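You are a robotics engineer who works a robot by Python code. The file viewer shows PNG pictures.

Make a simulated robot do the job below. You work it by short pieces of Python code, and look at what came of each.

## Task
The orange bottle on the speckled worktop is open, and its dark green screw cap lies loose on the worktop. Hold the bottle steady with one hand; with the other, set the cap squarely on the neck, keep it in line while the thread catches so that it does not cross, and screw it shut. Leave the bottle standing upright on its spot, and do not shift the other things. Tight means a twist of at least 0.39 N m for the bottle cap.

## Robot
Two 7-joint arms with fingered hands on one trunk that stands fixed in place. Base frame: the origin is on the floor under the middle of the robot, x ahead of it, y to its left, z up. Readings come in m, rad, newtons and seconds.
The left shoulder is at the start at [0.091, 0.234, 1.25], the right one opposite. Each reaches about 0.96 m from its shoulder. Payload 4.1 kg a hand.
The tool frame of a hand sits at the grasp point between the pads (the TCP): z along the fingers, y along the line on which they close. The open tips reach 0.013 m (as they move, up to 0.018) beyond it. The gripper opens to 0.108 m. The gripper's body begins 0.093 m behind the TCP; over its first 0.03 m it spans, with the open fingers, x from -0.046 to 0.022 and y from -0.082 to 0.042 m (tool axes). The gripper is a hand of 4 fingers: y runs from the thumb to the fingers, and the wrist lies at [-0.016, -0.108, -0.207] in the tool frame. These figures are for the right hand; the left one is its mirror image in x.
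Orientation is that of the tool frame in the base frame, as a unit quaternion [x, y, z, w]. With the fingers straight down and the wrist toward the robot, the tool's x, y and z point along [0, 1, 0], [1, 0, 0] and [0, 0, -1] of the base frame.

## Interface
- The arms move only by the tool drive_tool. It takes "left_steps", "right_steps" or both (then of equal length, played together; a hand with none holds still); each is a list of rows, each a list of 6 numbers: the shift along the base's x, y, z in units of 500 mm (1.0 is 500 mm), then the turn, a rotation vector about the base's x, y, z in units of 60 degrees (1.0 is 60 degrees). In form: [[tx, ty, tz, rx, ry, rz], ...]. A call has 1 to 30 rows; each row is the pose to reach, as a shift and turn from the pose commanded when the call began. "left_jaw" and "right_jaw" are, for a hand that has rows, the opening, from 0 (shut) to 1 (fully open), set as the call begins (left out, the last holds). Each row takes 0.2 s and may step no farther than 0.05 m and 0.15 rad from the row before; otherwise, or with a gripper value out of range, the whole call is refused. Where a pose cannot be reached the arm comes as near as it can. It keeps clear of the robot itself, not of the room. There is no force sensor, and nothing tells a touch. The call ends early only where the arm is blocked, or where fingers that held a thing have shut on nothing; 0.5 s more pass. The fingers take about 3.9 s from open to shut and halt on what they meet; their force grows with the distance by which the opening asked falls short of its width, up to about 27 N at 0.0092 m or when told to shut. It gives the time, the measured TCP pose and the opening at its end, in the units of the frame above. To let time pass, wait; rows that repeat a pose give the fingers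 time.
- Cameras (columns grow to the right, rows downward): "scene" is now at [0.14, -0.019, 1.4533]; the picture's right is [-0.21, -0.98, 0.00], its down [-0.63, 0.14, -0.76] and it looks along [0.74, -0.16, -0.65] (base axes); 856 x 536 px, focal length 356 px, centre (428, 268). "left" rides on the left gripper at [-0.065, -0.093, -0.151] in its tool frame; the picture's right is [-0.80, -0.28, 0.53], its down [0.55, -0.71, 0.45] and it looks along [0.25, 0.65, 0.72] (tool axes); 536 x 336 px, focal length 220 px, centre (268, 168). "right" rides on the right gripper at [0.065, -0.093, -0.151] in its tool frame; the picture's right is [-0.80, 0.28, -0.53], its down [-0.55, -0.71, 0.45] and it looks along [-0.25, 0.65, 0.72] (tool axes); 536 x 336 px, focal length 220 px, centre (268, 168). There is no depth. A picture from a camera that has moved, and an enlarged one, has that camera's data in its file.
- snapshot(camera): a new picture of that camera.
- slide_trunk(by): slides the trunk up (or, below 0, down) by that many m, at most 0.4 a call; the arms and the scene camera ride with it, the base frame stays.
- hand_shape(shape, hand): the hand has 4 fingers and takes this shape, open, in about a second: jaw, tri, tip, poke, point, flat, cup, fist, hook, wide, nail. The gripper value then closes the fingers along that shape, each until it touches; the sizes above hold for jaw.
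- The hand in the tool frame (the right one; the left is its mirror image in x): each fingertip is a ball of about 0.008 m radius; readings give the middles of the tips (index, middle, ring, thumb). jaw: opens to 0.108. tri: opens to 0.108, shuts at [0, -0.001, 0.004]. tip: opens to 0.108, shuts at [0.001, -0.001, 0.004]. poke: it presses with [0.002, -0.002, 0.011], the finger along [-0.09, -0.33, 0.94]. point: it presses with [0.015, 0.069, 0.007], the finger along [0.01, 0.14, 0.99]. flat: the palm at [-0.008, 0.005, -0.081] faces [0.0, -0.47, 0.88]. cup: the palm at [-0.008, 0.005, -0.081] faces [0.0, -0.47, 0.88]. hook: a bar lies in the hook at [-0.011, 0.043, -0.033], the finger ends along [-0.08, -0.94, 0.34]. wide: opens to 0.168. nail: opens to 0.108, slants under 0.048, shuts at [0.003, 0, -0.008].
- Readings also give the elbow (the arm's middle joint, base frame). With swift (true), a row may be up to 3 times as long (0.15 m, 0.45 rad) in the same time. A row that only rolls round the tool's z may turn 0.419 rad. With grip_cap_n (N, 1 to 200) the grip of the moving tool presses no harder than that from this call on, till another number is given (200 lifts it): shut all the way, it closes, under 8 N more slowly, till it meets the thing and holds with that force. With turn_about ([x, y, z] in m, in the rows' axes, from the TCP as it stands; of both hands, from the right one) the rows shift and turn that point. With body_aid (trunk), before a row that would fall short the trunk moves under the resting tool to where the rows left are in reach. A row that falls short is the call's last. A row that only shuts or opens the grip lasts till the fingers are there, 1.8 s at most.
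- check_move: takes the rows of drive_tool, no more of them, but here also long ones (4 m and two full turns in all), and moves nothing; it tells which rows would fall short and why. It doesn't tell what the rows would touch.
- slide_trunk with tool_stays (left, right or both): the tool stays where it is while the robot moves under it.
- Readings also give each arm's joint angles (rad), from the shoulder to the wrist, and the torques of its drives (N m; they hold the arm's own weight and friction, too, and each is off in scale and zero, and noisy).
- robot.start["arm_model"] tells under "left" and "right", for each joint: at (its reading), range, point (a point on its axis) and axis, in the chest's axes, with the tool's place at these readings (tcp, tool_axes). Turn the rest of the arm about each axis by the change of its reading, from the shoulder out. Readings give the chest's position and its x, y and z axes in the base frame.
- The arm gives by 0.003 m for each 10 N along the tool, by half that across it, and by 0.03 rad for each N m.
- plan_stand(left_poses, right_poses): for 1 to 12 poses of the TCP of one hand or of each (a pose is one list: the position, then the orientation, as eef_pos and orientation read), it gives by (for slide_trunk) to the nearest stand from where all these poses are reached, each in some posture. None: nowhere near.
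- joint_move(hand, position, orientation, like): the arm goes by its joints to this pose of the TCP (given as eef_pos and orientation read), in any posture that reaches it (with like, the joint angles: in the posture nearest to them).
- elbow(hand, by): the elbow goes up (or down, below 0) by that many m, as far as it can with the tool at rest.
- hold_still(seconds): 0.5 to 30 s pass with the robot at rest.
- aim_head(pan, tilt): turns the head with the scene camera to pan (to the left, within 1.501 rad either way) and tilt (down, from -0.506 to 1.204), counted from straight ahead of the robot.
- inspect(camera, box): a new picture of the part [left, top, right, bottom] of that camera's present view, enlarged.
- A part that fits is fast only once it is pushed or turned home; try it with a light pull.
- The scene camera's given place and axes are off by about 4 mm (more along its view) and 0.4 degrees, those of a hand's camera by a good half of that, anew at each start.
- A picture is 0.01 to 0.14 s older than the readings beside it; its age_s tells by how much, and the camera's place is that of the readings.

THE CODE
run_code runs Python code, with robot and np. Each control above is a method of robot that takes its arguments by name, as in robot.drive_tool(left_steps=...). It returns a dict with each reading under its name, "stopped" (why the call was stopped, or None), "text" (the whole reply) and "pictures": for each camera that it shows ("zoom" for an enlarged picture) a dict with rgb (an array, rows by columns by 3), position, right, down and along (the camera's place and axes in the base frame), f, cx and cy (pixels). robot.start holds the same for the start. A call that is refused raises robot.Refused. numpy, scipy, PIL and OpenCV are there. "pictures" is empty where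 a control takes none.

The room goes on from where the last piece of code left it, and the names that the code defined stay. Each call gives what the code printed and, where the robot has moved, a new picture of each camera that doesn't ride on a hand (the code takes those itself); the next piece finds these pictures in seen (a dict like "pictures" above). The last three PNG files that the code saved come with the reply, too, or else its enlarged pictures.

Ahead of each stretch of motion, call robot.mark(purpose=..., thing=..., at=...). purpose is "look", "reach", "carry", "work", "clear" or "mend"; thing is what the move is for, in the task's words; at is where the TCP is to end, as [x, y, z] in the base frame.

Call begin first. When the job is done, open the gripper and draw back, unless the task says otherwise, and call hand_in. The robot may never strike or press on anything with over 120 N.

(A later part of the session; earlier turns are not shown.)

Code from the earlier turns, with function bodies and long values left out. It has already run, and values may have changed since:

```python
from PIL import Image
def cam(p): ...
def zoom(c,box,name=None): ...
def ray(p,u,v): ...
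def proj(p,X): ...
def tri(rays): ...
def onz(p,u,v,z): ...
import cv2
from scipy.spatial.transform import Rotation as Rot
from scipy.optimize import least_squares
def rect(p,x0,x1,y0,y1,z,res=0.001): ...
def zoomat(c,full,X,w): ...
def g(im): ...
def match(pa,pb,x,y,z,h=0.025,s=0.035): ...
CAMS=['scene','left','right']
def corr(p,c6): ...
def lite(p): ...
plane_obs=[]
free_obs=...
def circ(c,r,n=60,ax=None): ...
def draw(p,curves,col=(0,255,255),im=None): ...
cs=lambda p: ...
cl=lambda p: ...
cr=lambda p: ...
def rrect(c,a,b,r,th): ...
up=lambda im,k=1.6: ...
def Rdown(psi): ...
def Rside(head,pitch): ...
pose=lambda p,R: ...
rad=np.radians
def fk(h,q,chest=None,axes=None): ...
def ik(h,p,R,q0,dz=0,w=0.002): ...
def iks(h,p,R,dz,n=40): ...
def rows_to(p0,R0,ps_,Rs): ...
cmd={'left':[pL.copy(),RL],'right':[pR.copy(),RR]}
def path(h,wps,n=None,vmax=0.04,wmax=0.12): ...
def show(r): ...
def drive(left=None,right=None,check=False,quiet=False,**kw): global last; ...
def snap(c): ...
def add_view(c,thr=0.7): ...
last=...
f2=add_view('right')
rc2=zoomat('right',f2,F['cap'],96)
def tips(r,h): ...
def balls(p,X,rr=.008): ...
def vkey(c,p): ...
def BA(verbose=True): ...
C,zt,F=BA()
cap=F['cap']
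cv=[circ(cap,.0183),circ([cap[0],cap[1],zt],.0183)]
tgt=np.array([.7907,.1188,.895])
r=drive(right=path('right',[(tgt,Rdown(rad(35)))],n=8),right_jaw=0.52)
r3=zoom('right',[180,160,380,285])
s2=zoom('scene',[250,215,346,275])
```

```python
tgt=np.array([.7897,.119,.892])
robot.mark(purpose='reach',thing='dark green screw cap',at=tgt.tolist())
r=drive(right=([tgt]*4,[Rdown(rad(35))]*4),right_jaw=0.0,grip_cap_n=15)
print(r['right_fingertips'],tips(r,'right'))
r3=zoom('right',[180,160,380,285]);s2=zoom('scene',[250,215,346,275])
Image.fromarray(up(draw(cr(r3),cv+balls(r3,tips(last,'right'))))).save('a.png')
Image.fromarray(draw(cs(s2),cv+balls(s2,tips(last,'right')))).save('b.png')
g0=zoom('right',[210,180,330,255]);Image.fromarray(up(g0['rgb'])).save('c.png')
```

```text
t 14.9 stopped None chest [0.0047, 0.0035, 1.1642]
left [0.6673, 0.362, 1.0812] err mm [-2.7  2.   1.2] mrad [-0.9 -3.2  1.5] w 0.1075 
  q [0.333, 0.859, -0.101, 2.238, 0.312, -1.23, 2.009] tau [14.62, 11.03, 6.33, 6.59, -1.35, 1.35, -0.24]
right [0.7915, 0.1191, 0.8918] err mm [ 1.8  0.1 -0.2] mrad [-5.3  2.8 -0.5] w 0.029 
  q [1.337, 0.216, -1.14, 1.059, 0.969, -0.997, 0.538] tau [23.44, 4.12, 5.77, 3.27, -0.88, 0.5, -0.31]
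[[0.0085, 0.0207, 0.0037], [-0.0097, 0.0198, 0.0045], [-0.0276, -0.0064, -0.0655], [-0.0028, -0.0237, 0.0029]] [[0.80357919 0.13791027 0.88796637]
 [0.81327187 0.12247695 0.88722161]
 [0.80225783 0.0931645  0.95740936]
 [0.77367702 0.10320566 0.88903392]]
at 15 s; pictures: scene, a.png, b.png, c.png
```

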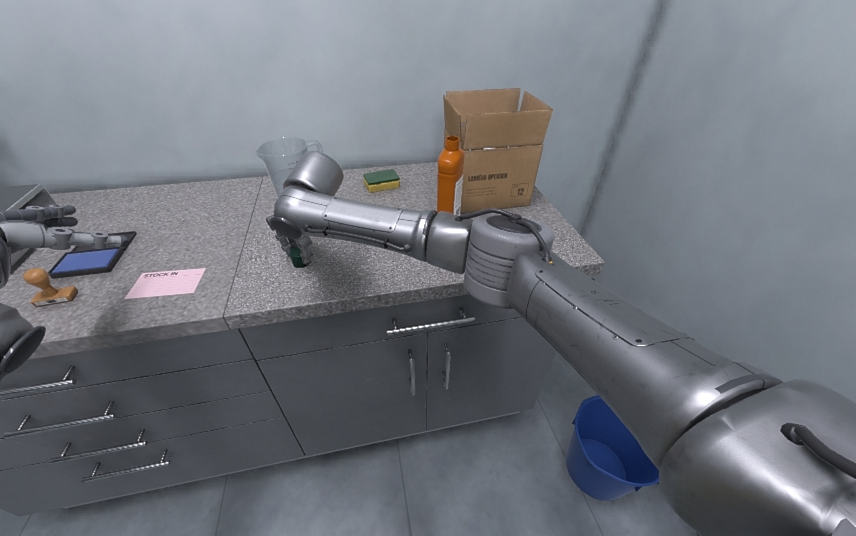

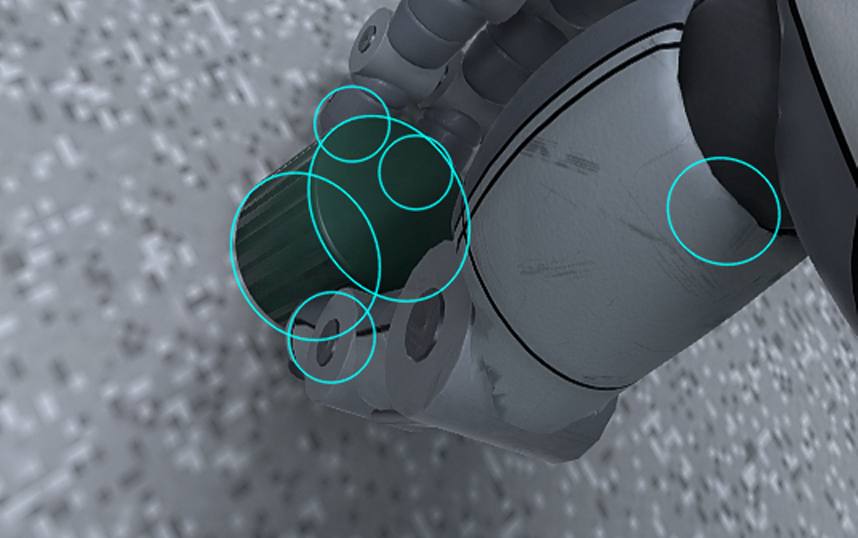

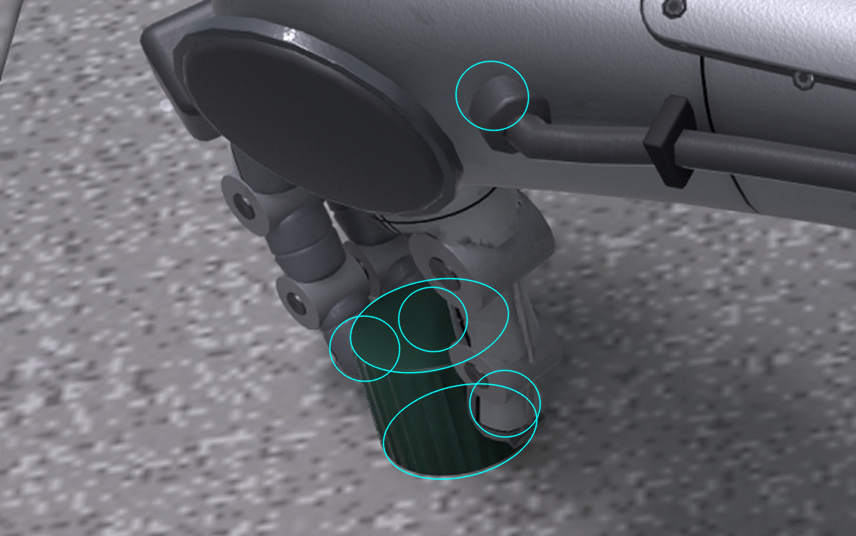

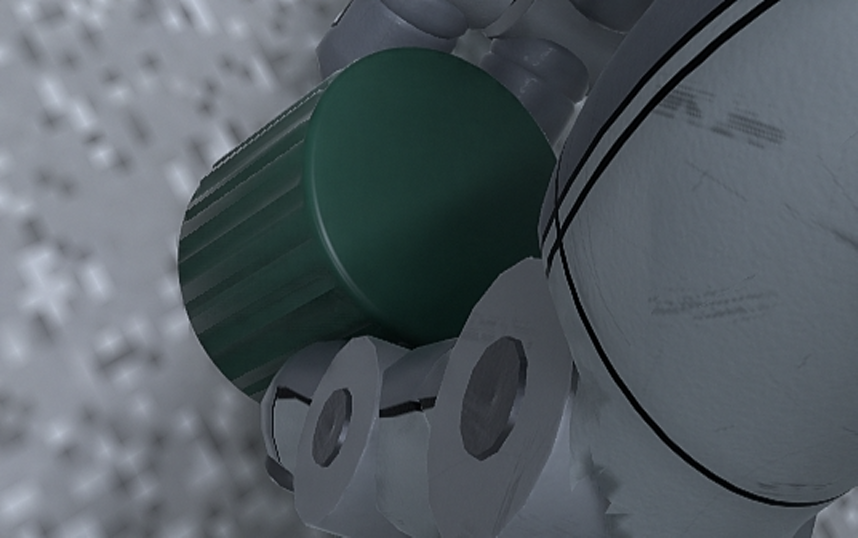

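```python
grasp_r=last
neck=F['neck'];hd=rad(-37);hv=np.array([np.cos(hd),np.sin(hd),0])
RB=Rside(hd,rad(22))
tr=path('right',[([.789,.117,.94],Rdown(rad(35))),([.785,.03,1.09],Rdown(rad(38))),([.80,-.12,1.15],Rdown(rad(43))),([neck[0],neck[1],1.146],Rdown(rad(46)))],n=18)
pre=np.array([neck[0],neck[1],1.015])-hv*.095
tl=path('left',[([.66,.12,1.05],Rside(hd,rad(24))),(pre-hv*.07+[0,0,.012],RB),(pre,RB)],n=19)
k=5
tl=(np.vstack([[cmd['left'][0]]*k,tl[0]]),Rot.concatenate([cmd['left'][1]]*k+list(tl[1])))
m=len(tl[0])-len(tr[0])
tr=(np.vstack([tr[0],[tr[0][-1]]*m]),Rot.concatenate(list(tr[1])+[tr[1][-1]]*m))
print(np.hstack([tl[0],tr[0]]).round(3))
drive(left=tl,right=tr,check=True)
drive(right=([[.785,.03,1.09],[neck[0],neck[1],1.146],[neck[0],neck[1],1.12]]+[[neck[0],neck[1],1.11]]*5,[Rdown(rad(a)) for a in (38,46,50,55,20,-20,-50,-60)]),check=True)
drive(left=([[.66,.12,1.05],pre,[neck[0],neck[1],.995]],[RB]*3),check=True)
```

```text
[[ 0.67   0.36   1.08   0.79   0.119  0.903]
 [ 0.67   0.36   1.08   0.789  0.118  0.924]
 [ 0.67   0.36   1.08   0.789  0.115  0.954]
 [ 0.67   0.36   1.08   0.788  0.106  0.985]
 [ 0.67   0.36   1.08   0.787  0.092  1.015]
 [ 0.669  0.349  1.078  0.786  0.073  1.044]
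 [ 0.666  0.327  1.075  0.785  0.053  1.069]
 [ 0.664  0.293  1.071  0.785  0.032  1.089]
 [ 0.662  0.26   1.067  0.786  0.009  1.105]
 [ 0.661  0.227  1.062  0.787 -0.019  1.121]
 [ 0.66   0.194  1.058  0.79  -0.05   1.135]
 [ 0.66   0.161  1.054  0.794 -0.081  1.145]
 [ 0.66   0.128  1.051  0.799 -0.112  1.15 ]
 [ 0.661  0.095  1.048  0.805 -0.141  1.15 ]
 [ 0.663  0.06   1.045  0.816 -0.17   1.15 ]
 [ 0.668  0.024  1.042  0.83  -0.199  1.148]
 [ 0.674 -0.011  1.039  0.84  -0.218  1.147]
 [ 0.682 -0.045  1.037  0.845 -0.228  1.146]
 [ 0.692 -0.077  1.034  0.845 -0.228  1.146]
 [ 0.703 -0.106  1.03   0.845 -0.228  1.146]
 [ 0.715 -0.131  1.026  0.845 -0.228  1.146]
 [ 0.738 -0.152  1.021  0.845 -0.228  1.146]
 [ 0.759 -0.165  1.017  0.845 -0.228  1.146]
 [ 0.769 -0.171  1.015  0.845 -0.228  1.146]]
every row is in reach
left fingertips at the last pose, as now bent (base frame): [[0.809, -0.124, 1.023], [0.804, -0.119, 1.005], [0.796, -0.113, 0.99], [0.73, -0.217, 1.009]]
right fingertips at the last pose, as now bent (base frame): [[0.853, -0.206, 1.142], [0.866, -0.22, 1.142], [0.86, -0.252, 1.212], [0.83, -0.246, 1.143]]
every row is in reach
right fingertips at the last pose, as now bent (base frame): [[0.863, -0.241, 1.106], [0.846, -0.25, 1.106], [0.818, -0.235, 1.176], [0.831, -0.208, 1.107]]
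left hand would fall short: row 1, 2, 3 (row 1: the arm would meet the other arm; short by 0.011 m and 0.0 rad; the last pose is in reach with the trunk moved by 0.05 m; with body_aid the robot looks for a place from which the rows are in reach)
left fingertips at the last pose, as now bent (base frame): [[0.885, -0.182, 1.003], [0.88, -0.177, 0.985], [0.872, -0.17, 0.97], [0.806, -0.275, 0.989]]
at 15 s; pictures: scene
```

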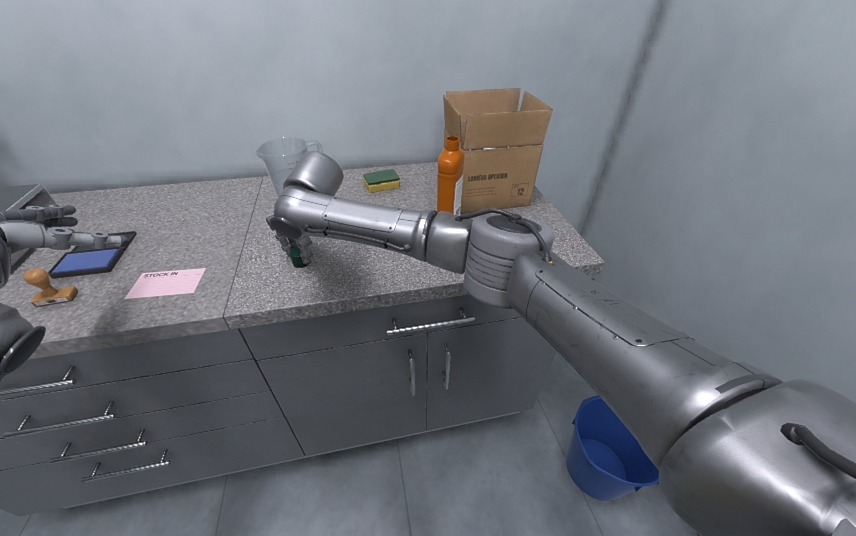

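```python
robot.mark(purpose='carry',thing='dark green screw cap',at=[neck[0],neck[1],1.146])
r=drive(left=tl,right=tr,left_jaw=0.75)
print(r['right_fingertips'])
f1=add_view('left');f2=add_view('right')
Image.fromarray(up(np.vstack([f1['rgb'],f2['rgb']]))).save('a.png')
g1=zoom('right',[210,180,330,255]);Image.fromarray(up(g1['rgb'])).save('c.png')
fs=snap('scene');s3=zoomat('scene',fs,neck+[0,0,.02],100);Image.fromarray(s3['rgb']).save('b.png')
```

```text
t 21.0 stopped None chest [0.0062, -0.0012, 1.1641]
left [0.7686, -0.17, 1.016] err mm [-0.6  0.5  1. ] mrad [ 3.1 -1.3  7.6] w 0.0789 
  q [1.021, -0.021, -0.944, 1.312, -0.367, -1.396, 2.609] tau [22.27, -2.77, 4.52, 6.63, -1.44, 0.68, -0.18]
right [0.8444, -0.2261, 1.1454] err mm [-0.7  1.6 -0.6] mrad [-4.8  4.1 -3.5] w 0.0278 
  q [1.562, 0.707, -0.815, 0.838, 1.548, -1.389, -0.354] tau [26.04, 6.81, 5.03, 3.16, -0.35, 0.75, -0.33]
[[0.0094, 0.0213, 0.0035], [-0.0088, 0.0191, 0.004], [-0.0274, -0.005, -0.0715], [-0.0028, -0.0237, 0.0029]]
left [[0.76, 0.04, -16.75, 11.19, 0.19], [0.76, -0.11, 13.22, -1.88, 0.15], [0.87, 0.09, 0.08, -1.21, 0.18], [0.87, -0.03, 15.22, 1.9, 0.2], [0.87, -0.13, 0.53, -8.68, 0.14], [0.97, -0.03, 13.69, -2.91, 0.21], [0.97, -0.17, -0.66, 0.45, 0.94], [0.74, 0.16, -0.43, 0.13, 0.56]]
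right [[0.76, 0.04, -2.05, 2.51, 0.55], [0.76, -0.11, -1.89, 2.04, 0.7], [0.76, -0.26, -1.71, 1.87, 0.93], [0.87, 0.09, -1.88, 2.35, 0.96], [0.87, -0.03, -1.76, 2.21, 0.95], [0.87, -0.13, -1.77, 2.19, 0.94], [0.97, -0.03, -1.94, 2.16, 0.98], [0.97, -0.17, -1.97, 2.27, 0.34], [0.74, 0.16, -2.01, 2.72, 0.97]]
at 21 s; pictures: scene, a.png, c.png, b.png
```

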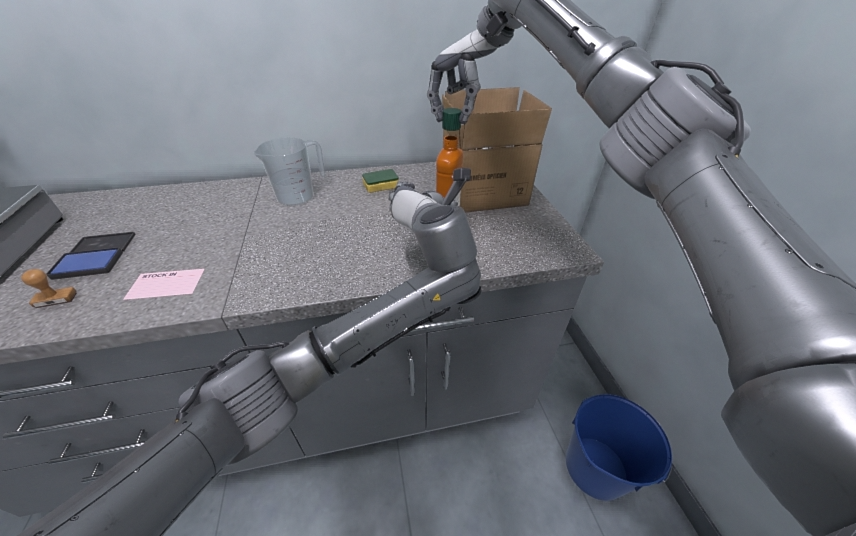

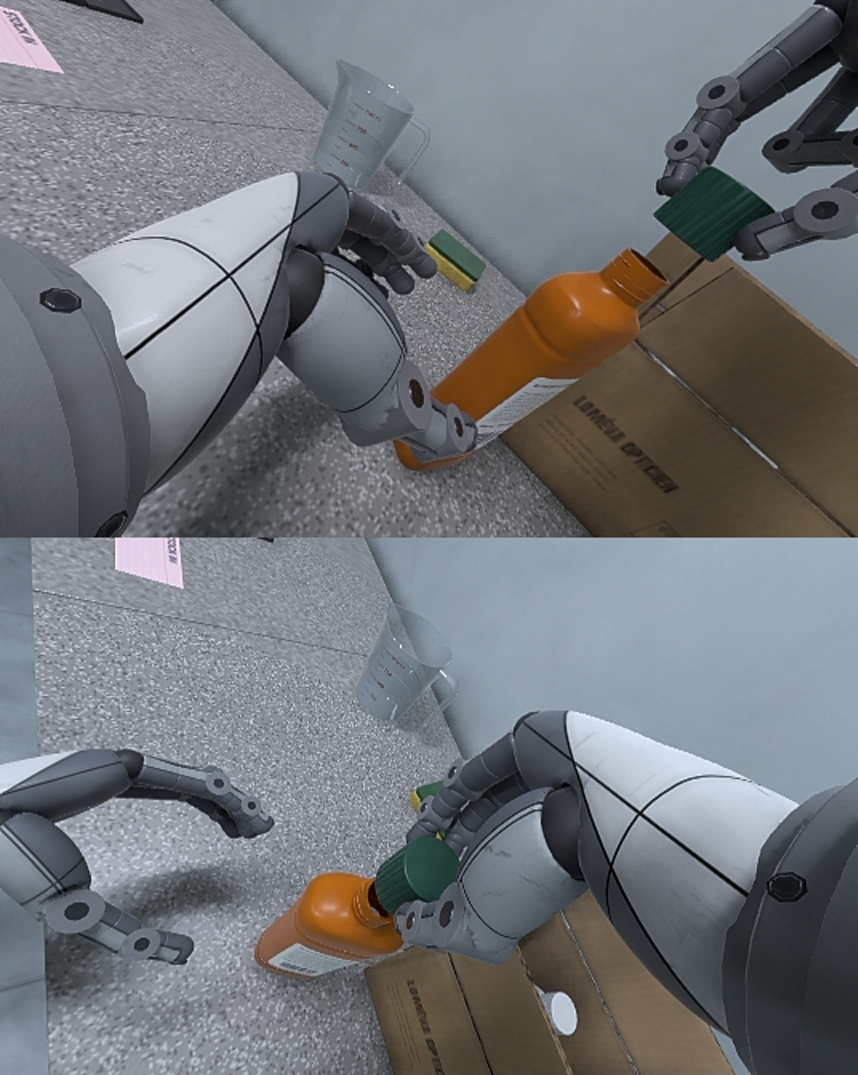

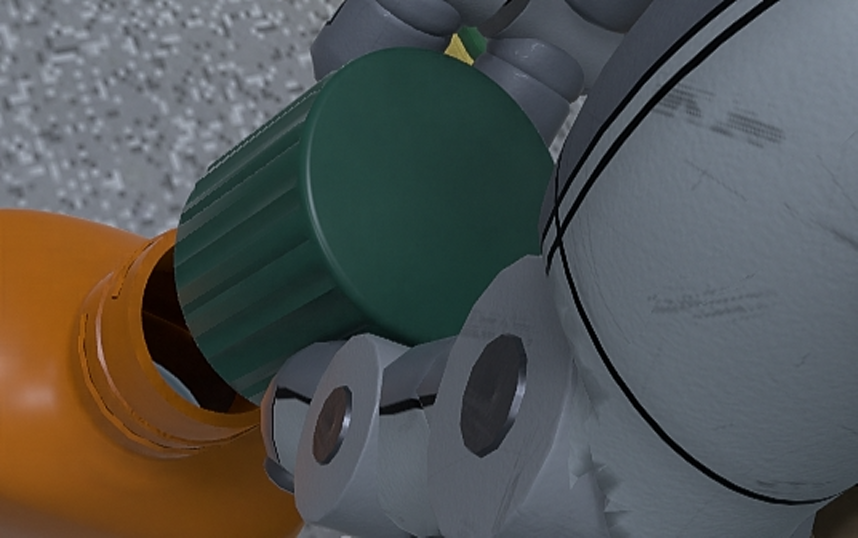

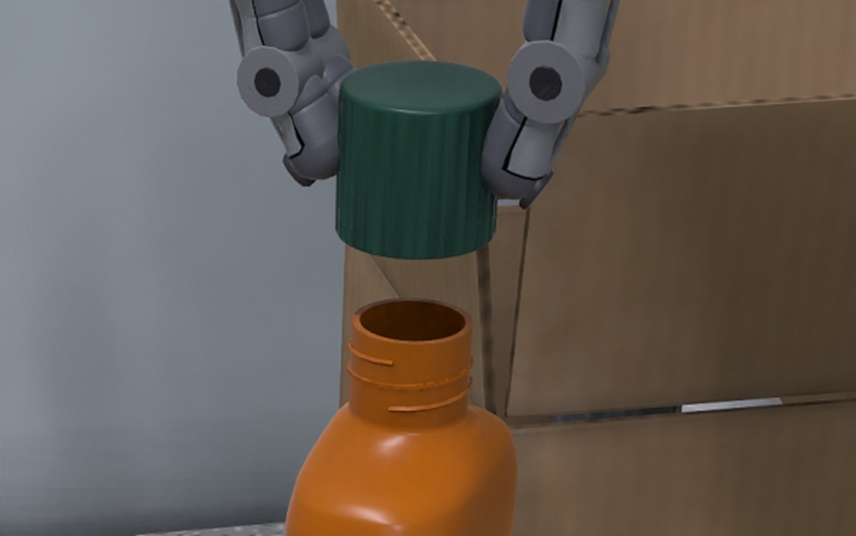

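```python
l3=zoomat('left',f1,neck+[0,0,.02],160)
Image.fromarray(up(l3['rgb'],2)).save('a.png')
r4=zoom('right',[90,160,290,285])
l4=zoom('left',[200,140,480,315])
C,zt,F=BA();neck=F['neck']
cv=[rrect([neck[0],neck[1],z],.036,.0215,.013,rad(-37)) for z in (zt+.004,zt+.172)]+[circ(neck,.0146),circ(neck-[0,0,.024],.0146)]
Image.fromarray(up(draw(cr(r4),cv+balls(r4,tips(last,'left'))),2)).save('b.png')
Image.fromarray(up(draw(cl(l4),cv+balls(l4,tips(last,'left'))),2)).save('c.png')
```

```text
rms 0.27943963846761516 z 0.8707537113613928 0.0013668753259316966
{'scene': array([ 0.0044, -0.0015,  0.0076, -0.0083,  0.0045, -0.0073]), 'left': array([ 0.0001,  0.0017, -0.0036, -0.0012,  0.0023,  0.001 ]), 'right': array([-0.0001,  0.0019, -0.0045,  0.0003,  0.0013, -0.0014])}
{'cap': array([0.789 , 0.1181, 0.904 ]), 'neck': array([ 0.8425, -0.2277,  1.1021])} [[0.0011 0.0008 0.0014]
 [0.0017 0.0008 0.0014]]
[('left', [-0.0, 0.2, -0.1, -0.4, 0.5, 0.3]), ('left', [0.0, -0.0, 0.0, 0.1, 0.0, -0.0]), ('right', [-0.5, -0.0, 0.5, 0.4, -0.1, 0.3]), ('right', [0.1, 0.1, -0.5, 0.1, 0.8, -0.4]), ('right', [0.3, -0.3, -0.3, 0.2, -1.0, 0.4]), ('right', [0.1, 0.4, 0.2, -0.7, 0.7, -0.6]), ('scene', [0.0, -0.1, 0.0, -0.4, 0.2, -0.4]), ('scene', [0.1, 0.0, 0.0, -0.3, 0.2, -0.3])]
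at 21 s; pictures: a.png, b.png, c.png
```

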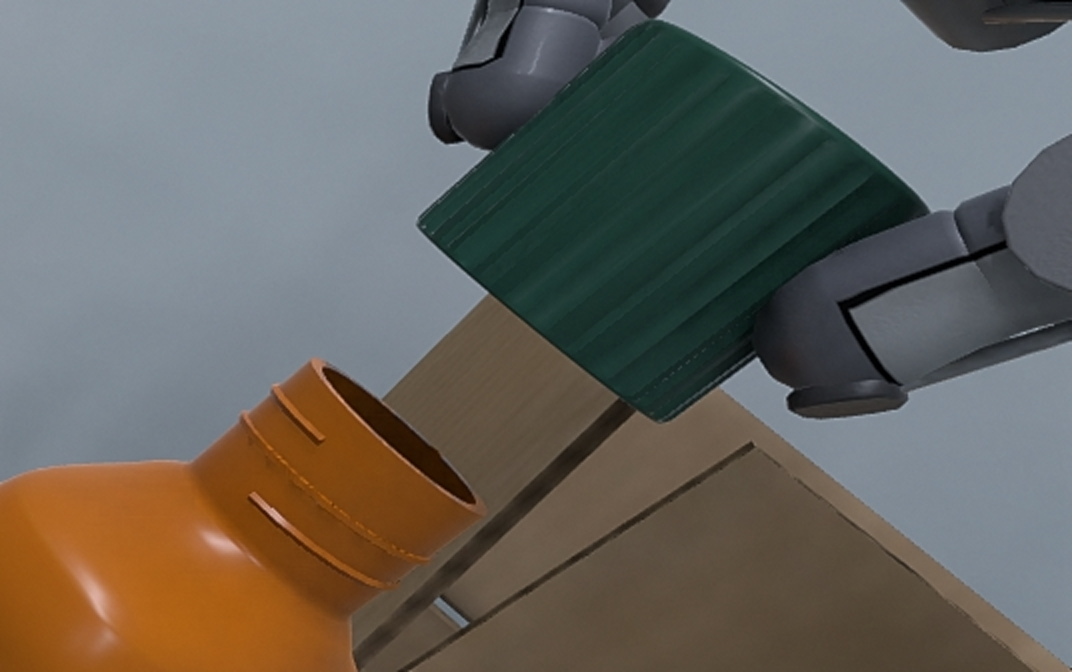

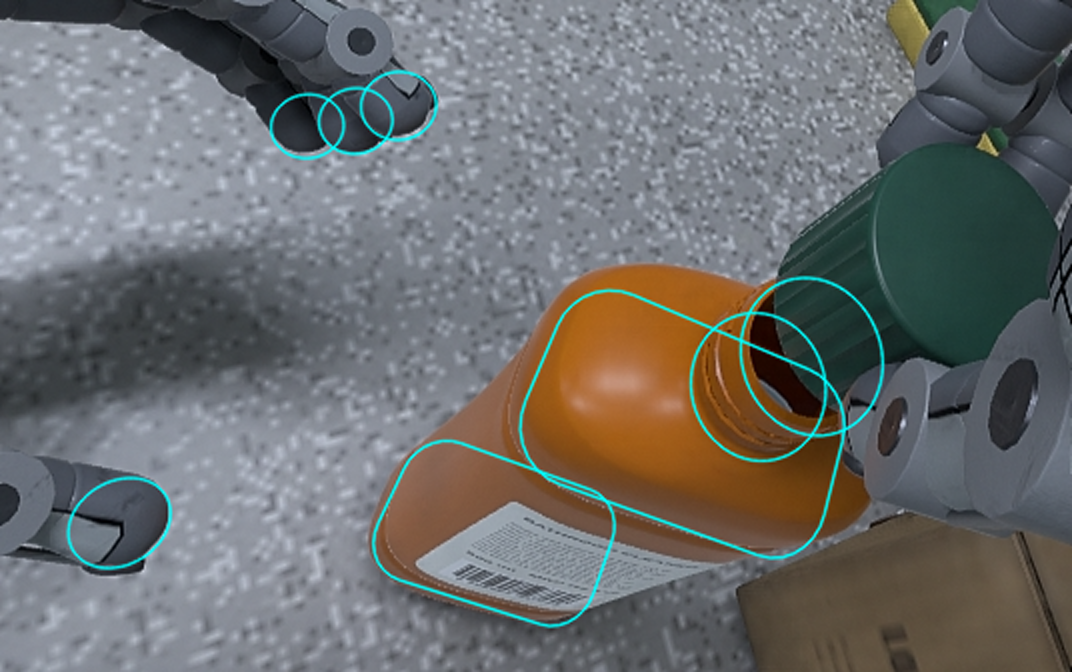

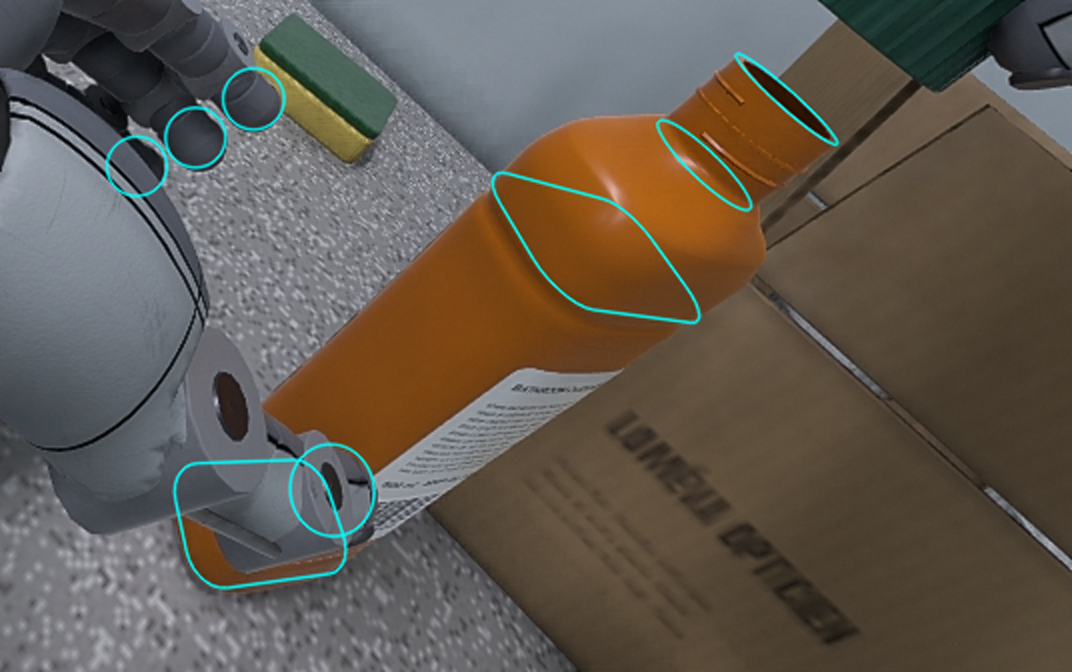

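```python
bt=np.array([.8438,-.2283,1.0]);RB=Rside(rad(-36.5),rad(22))
t=path('left',[(bt,RB)],n=7)
drive(left=t,check=True)
robot.mark(purpose='reach',thing='orange bottle',at=bt.tolist())
r=drive(left=t,left_jaw=0.62)
print(r['left_fingertips'],tips(r,'left'))
r4=zoom('right',[90,160,290,285]);l4=snap('left')
neck0=np.array([.8435,-.2277,1.1021])
cv=[rrect([neck0[0],neck0[1],z],.036,.0215,.013,rad(-36.5)) for z in (zt+.004,1.0)]+[circ(neck0,.0146),circ(neck0-[0,0,.024],.0146)]
Image.fromarray(up(draw(cr(r4),cv+balls(r4,tips(last,'left'))),2)).save('b.png')
Image.fromarray(up(draw(cl(l4),cv+balls(l4,tips(last,'left'))),2)).save('c.png')
```

```text
every row is in reach
left fingertips at the last pose, as now bent (base frame): [[0.876, -0.192, 1.008], [0.87, -0.188, 0.99], [0.863, -0.181, 0.976], [0.814, -0.266, 0.995]]
t 22.9 stopped None chest [0.0065, -0.0016, 1.1645]
left [0.8436, -0.226, 1.0006] err mm [-0.2  2.3  0.6] mrad [ 2.3 -4.  -1.3] w 0.0655 
  q [1.347, -0.093, -1.279, 0.789, -0.031, -1.143, 2.946] tau [24.98, 2.59, 4.56, 4.93, -1.34, 0.22, -0.28]
right [0.8442, -0.2259, 1.1455] err mm [-0.9  1.8 -0.5] mrad [-3.   3.4 -3.5] w 0.0278 
  q [1.56, 0.709, -0.815, 0.845, 1.548, -1.389, -0.349] tau [25.27, 7.48, 4.71, 3.72, -0.4, 0.78, -0.24]
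[[-0.0097, 0.0402, 0.0043], [0.01, 0.0405, 0.0034], [0.0271, 0.042, -0.0002], [0.0036, -0.0405, 0.0029]] [[ 0.87364547 -0.1982752   1.00816473]
 [ 0.86729874 -0.19309874  0.99022278]
 [ 0.86042533 -0.18605498  0.97570515]
 [ 0.82056007 -0.25931223  0.99600901]]
at 23 s; pictures: scene, b.png, c.png
```

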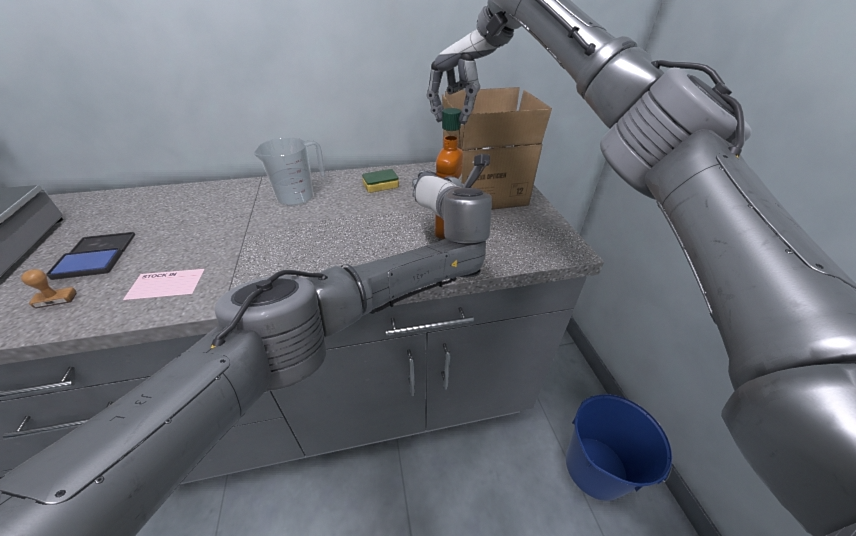

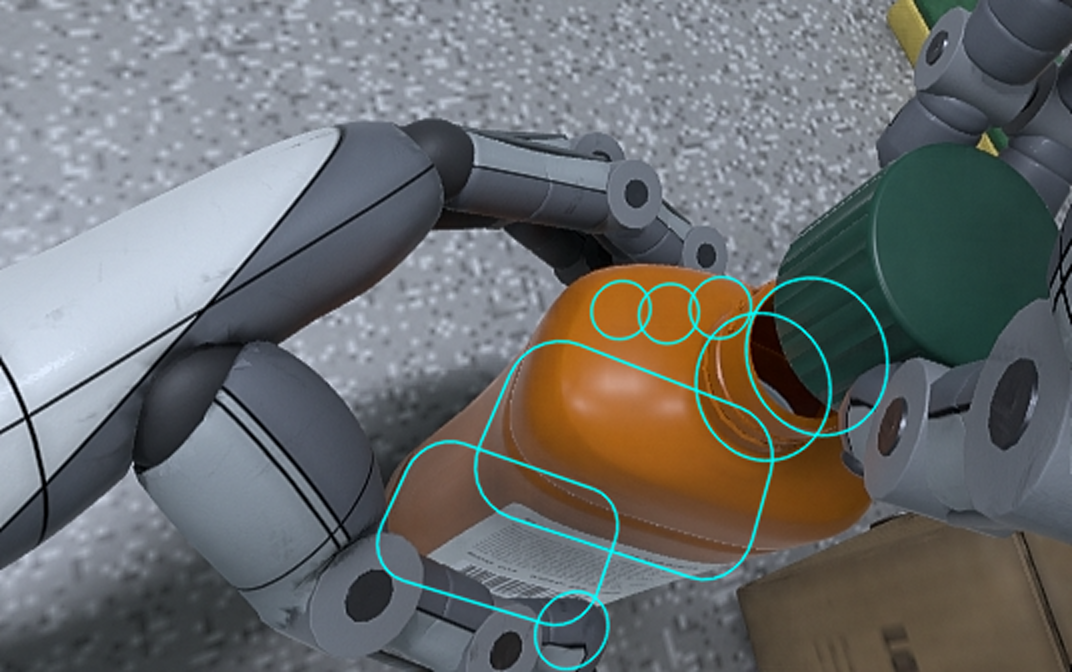

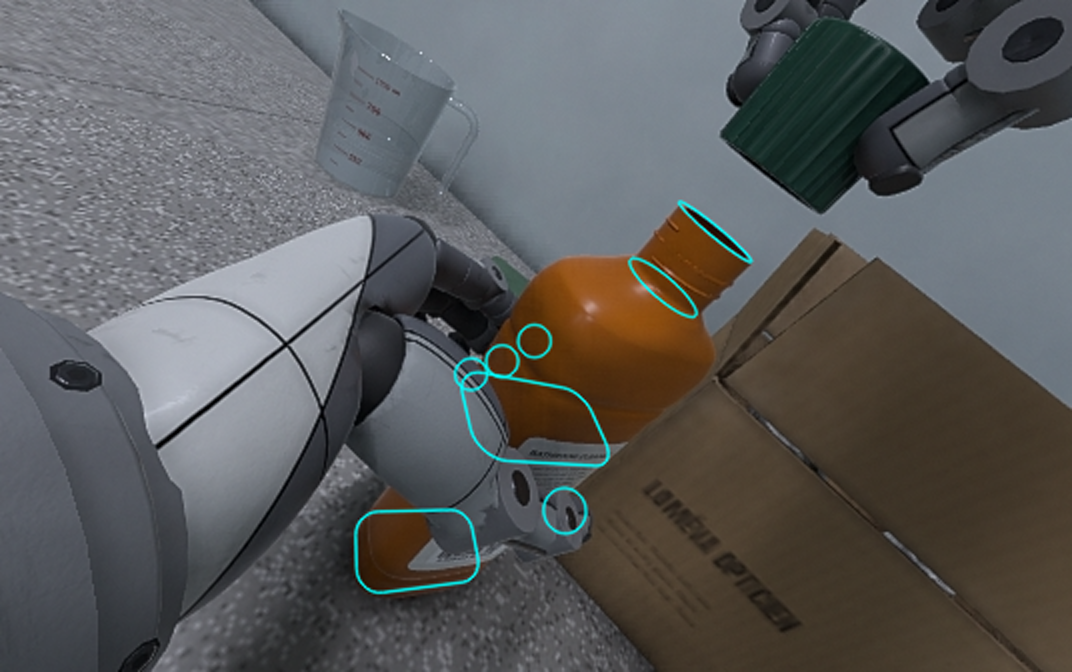

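```python
sA=zoom('scene',[346,110,554,240]);rA=zoom('right',[130,180,290,280]);preL=last
robot.mark(purpose='work',thing='orange bottle',at=bt.tolist())
r=drive(left=([bt],[RB]),left_jaw=0.0,grip_cap_n=200)
print(r['left_fingertips'])
sB=zoom('scene',[346,110,554,240]);rB=zoom('right',[130,180,290,280])
Image.fromarray(np.hstack([sA['rgb'][:,280:600],sB['rgb'][:,280:600],cv2.absdiff(sA['rgb'],sB['rgb'])[:,280:600]*3])).save('a.png')
Image.fromarray(up(np.vstack([rA['rgb'],rB['rgb']]))).save('b.png')
l5=zoom('left',[296,5,536,155]);Image.fromarray(up(l5['rgb'],2)).save('c.png')
```

```text
t 24.8 stopped None chest [0.0066, -0.0016, 1.1644]
left [0.8434, -0.2262, 1.0003] err mm [-0.4  2.1  0.3] mrad [ 2.6 -2.9 -0.8] w 0.0367 
  q [1.347, -0.093, -1.279, 0.791, -0.031, -1.145, 2.944] tau [24.91, 2.82, 4.47, 4.64, -1.52, 0.43, -0.08]
right [0.8443, -0.2261, 1.1453] err mm [-0.8  1.6 -0.7] mrad [-3.   3.4 -3.5] w 0.0274 
  q [1.56, 0.709, -0.815, 0.845, 1.548, -1.389, -0.349] tau [26.02, 7.09, 4.56, 3.76, -0.44, 0.77, -0.3]
[[-0.0082, 0.027, 0.0043], [0.0099, 0.0267, 0.0036], [0.0263, 0.0262, 0.0001], [0.0015, -0.0283, 0.0032]]
at 25 s; pictures: scene, a.png, b.png, c.png
```

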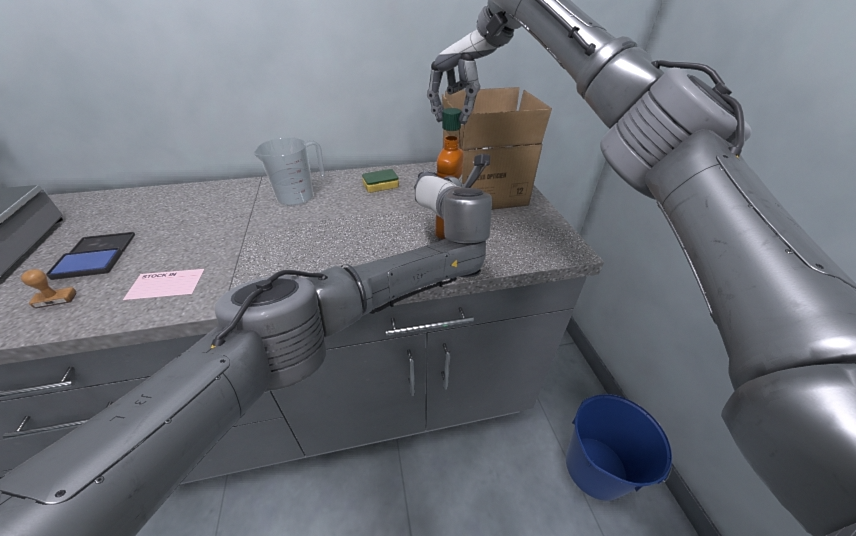

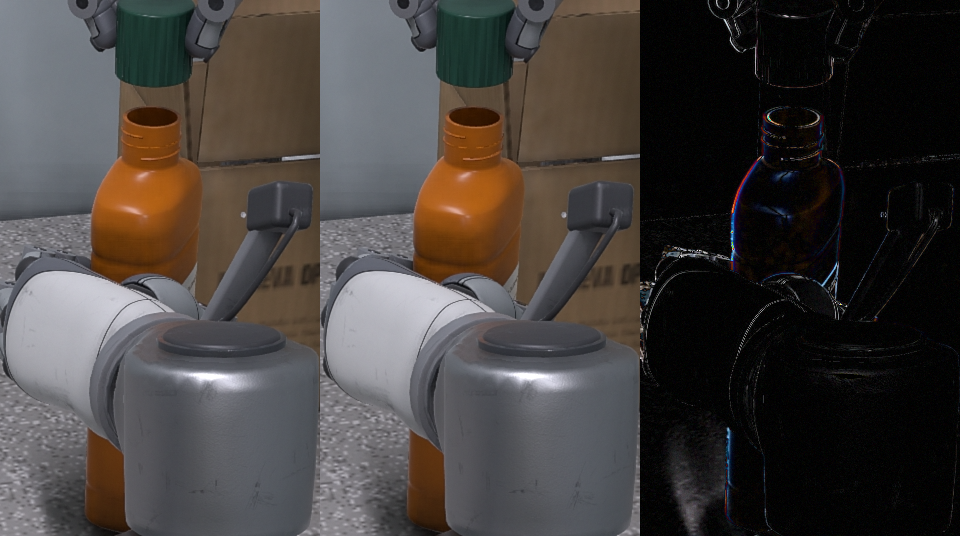

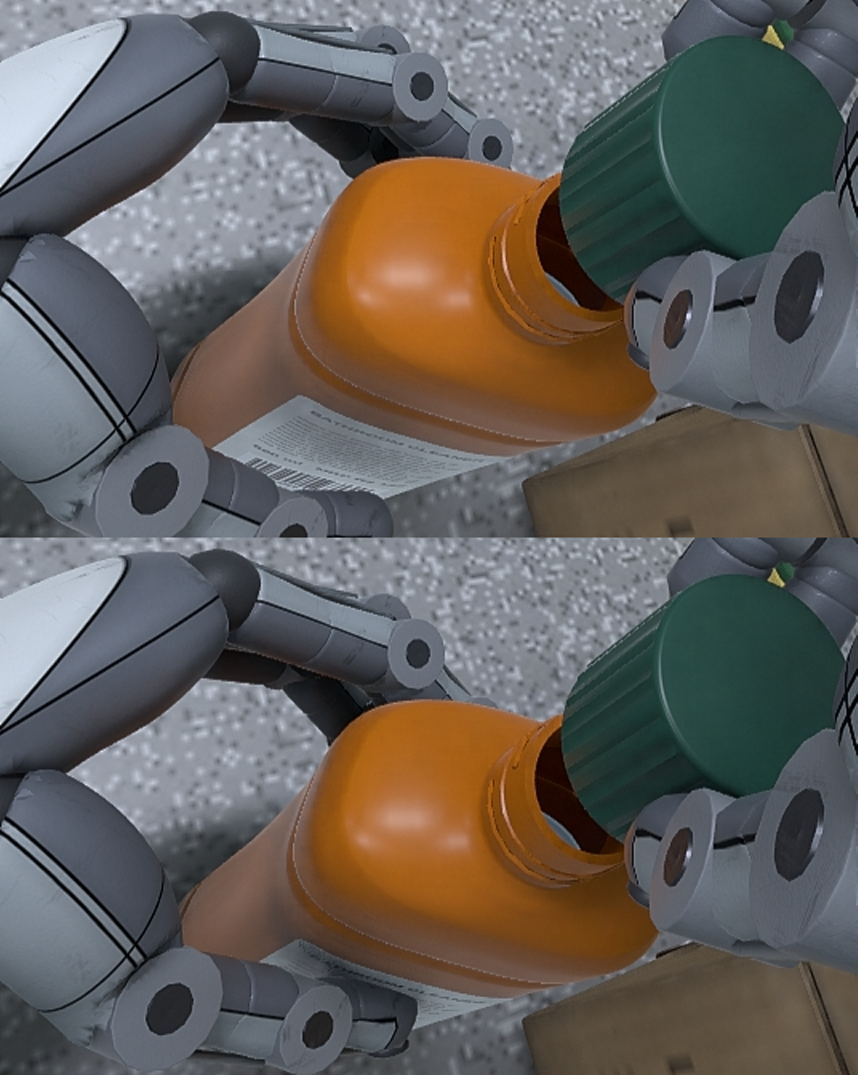

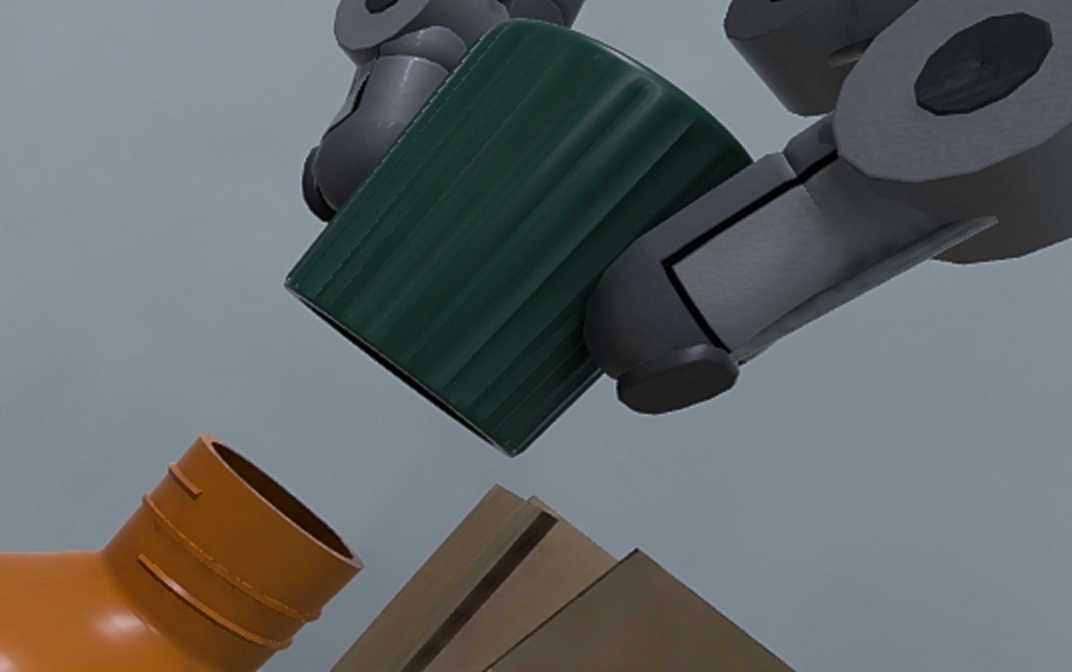

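```python
from scipy.ndimage import map_coordinates
def views():
    return {'scene':cs(zoom('scene',[396,98,508,168])),'left':cl(zoom('left',[280,10,536,170])),'right':cr(zoom('right',[190,175,318,255]))}
def masks(im):
    a=cv2.GaussianBlur(im.astype(np.float32),(0,0),.7);R_,G_,B_=a[...,0],a[...,1],a[...,2]
    return ((G_-R_)/(G_+R_+4)>.16)&(G_>B_*.98),((R_-B_)/(R_+B_+6)>.5)
def frame(ax):
    ax=np.array(ax)/np.linalg.norm(ax);u=np.cross([0,1,0],ax);u/=np.linalg.norm(u);return u,np.cross(ax,u),ax
def cyl(p,c,ax,r,h):
    # c = middle of lower end
    u,v,a=frame(ax);d=np.array(p['position'])-c;ph=np.arctan2(d@v,d@u);al=np.arccos(r/np.hypot(d@u,d@v))
    f=lambda t,z:c+np.outer(np.cos(t),u)*r+np.outer(np.sin(t),v)*r+np.outer(z+0*t,a)
    n=30;nr=np.linspace(ph-al,ph+al,n);fr=np.linspace(ph+al,ph+2*np.pi-al,n);zz=np.linspace(0,h,n)
    return dict(bn=f(nr,0),bf=f(fr,0),tn=f(nr,h),tf=f(fr,h),s1=f(np.full(n,ph-al),zz),s2=f(np.full(n,ph+al),zz))
V=views()
Rg=Rot.from_quat(grasp_r['right_orientation']);cap_t=Rg.inv().apply(np.array([.7895,.1182,zt])-grasp_r['right_eef_pos']);cap_ax=Rg.inv().apply([0,0,1])
Rn=Rot.from_quat(last['right_orientation']);cb=last['right_eef_pos']+Rn.apply(cap_t);ca=Rn.apply(cap_ax);print(cap_t,cb,ca)
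def overlay(V,cb,ca,nk,rc=.0182,hc=.0325,rn_=.0145,off=None,name='a.png'):
    ims=[]
    for c,p in V.items():
        if off is not None:p=corr(p,off[c])
        q=dict(p);k=1.6 if c!='scene' else 1
        q['rgb']=cv2.resize(p['rgb'],(856,536),interpolation=cv2.INTER_CUBIC);k=856/p['rgb'].shape[1]
        for s_ in ('f','cx','cy'):q[s_]=p[s_]*k
        ims.append(draw(q,list(cyl(q,cb,ca,rc,hc).values())+list(cyl(q,nk-[0,0,.022],[0,0,1],rn_,.022).values())))
    Image.fromarray(np.vstack(ims)).save(name)
nk=np.array([.843,-.2282,1.102])
overlay(V,cb,ca,nk)
```

```text
[ 0.00046728 -0.0020427   0.02105624] [ 0.8424702  -0.22730091  1.12425324] [ 0.00163727 -0.00279134  0.99999476]
at 25 s; pictures: a.png
```

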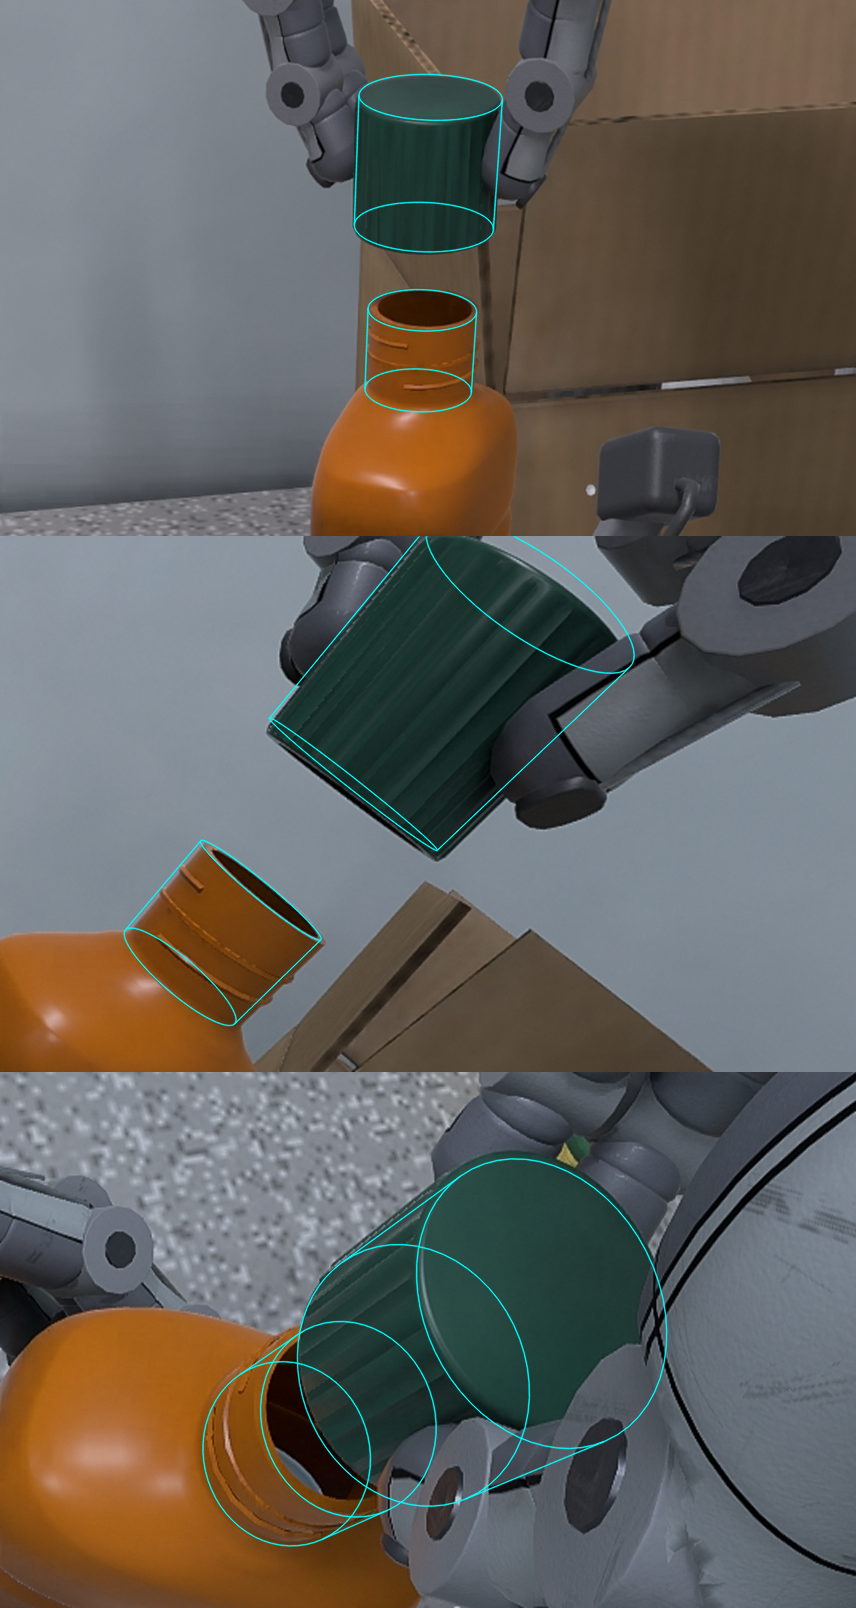

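```python
def edgepts(p,curve,center,mask,S_=12):
    uv=proj(p,curve);t=np.gradient(uv,axis=0);n=np.stack([t[:,1],-t[:,0]],1);n/=np.linalg.norm(n,axis=1)[:,None]
    n*=np.sign(np.sum((uv-proj(p,center))*n,1))[:,None]
    im=cv2.GaussianBlur(np.sqrt(p['rgb'].astype(np.float32)),(0,0),.7);H,W=mask.shape;out=[];s=np.arange(-S_,S_+.1,.25)
    for i in range(len(uv)):
        X=uv[i]+np.outer(s,n[i])
        if X.min()<1 or X[:,0].max()>W-1 or X[:,1].max()>H-1:continue
        co=[X[:,1]-.5,X[:,0]-.5];m=map_coordinates(mask.astype(float),co,order=1)>.5
        idx=np.where(m[:-1]&~m[1:])[0]
        if not len(idx) or m[-8:].any():continue
        j=idx[-1];pr_=np.stack([map_coordinates(im[...,k],co,order=1) for k in range(3)],1);gm=np.linalg.norm(np.gradient(pr_,axis=0),axis=1)
        lo,hi=max(0,j-6),min(len(s),j+12);j=lo+gm[lo:hi].argmax();out.append((i,X[j],n[i]))
    return out
def fitall(V,cb,ca,nk,capsel=None,nsel=None,fix=None):
    capsel=capsel or {'scene':['bn','s1','s2'],'left':['bn','s1','s2'],'right':['bn','s1','s2']}
    nsel=nsel or {'scene':['tf','s1','s2'],'left':['tf','s1','s2'],'right':['in']}
    x=np.r_[cb,ca[:2]/ca[2],nk,.0183,.0145,.0125,np.zeros(9)]
    def model(x,c):
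        p=corr(V[c],np.r_[x[11+3*CAMS.index(c):14+3*CAMS.index(c)],0,0,0])
        A=cyl(p,x[:3],[x[3],x[4],1],x[8],.030);B=cyl(p,x[5:8]-[0,0,.005],[0,0,1],x[9],.005);I=cyl(p,x[5:8],[0,0,1],x[10],0);B['in']=I['tn'];B['if']=I['tf']
        return p,A,B
    for it,S_ in enumerate((12,7,5)):
        E={}
        for c in V:
            p,A,B=model(x,c);gm,om=masks(p['rgb'])
            E[c]=[('A',k,edgepts(p,A[k],x[:3]+[0,0,.016],gm,S_)) for k in capsel[c]]+[('B',k,edgepts(p,B[k],x[5:8]-[0,0,.008],om,S_)) for k in nsel[c] if k!='in']
            if 'in' in nsel[c] or c=='scene':
                dark=(p['rgb'][...,0]<70)
                E[c].append(('B','in',edgepts(p,B['in'],x[5:8],dark,S_)))
        def f(x):
            r=list(x[11:]/.001)
            for c in V:
                p,A,B=model(x,c)
                for w,k,e in E[c]:
                    uv=proj(p,(A if w=='A' else B)[k]);r+=[(uv[i]-X)@n for i,X,n in e]
            return np.array(r)
        s=least_squares(f,x,x_scale=.001,loss='soft_l1');x=s.x
    print({c:[(w+k,len(e)) for w,k,e in E[c]] for c in V},'med res',np.median(np.abs(s.fun)))
    print('cap',x[:3].round(4),'tilt deg',np.degrees(x[3:5]).round(2),'neck',x[5:8].round(4),'radii',x[8:11].round(4),'off',(x[11:]*1e3).round(1))
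    off={c:np.r_[x[11+3*i:14+3*i],0,0,0] for i,c in enumerate(CAMS)}
    overlay(V,x[:3],[x[3],x[4],1],x[5:8],x[8],.0315,x[9],off)
    return x,off
x,off=fitall(V,cb-[0,0,.001],ca,nk)
print('cap-neck mm',((x[:3]-x[5:8])*1e3).round(2),'cap in tool',Rn.inv().apply(x[:3]-last['right_eef_pos']))
```

```text
{'scene': [('Abn', 30), ('As1', 30), ('As2', 13), ('Btf', 28), ('Bs1', 23), ('Bs2', 17), ('Bin', 30)], 'left': [('Abn', 23), ('As1', 29), ('As2', 11), ('Btf', 28), ('Bs1', 27), ('Bs2', 25)], 'right': [('Abn', 17), ('As1', 30), ('As2', 0), ('Bin', 29)]} med res 0.7628341645624501
cap [ 0.8429 -0.2274  1.1233] tilt deg [0.21 1.32] neck [ 0.84   -0.2284  1.1029] radii [0.0182 0.0138 0.0119] off [ 0.1  0.2 -0.1  0.2 -1.7  0.5 -0.4  0.8 -0.1]
cap-neck mm [ 2.85  1.05 20.37] cap in tool [ 0.0001209  -0.00182755  0.02201465]
at 25 s; pictures: a.png
```

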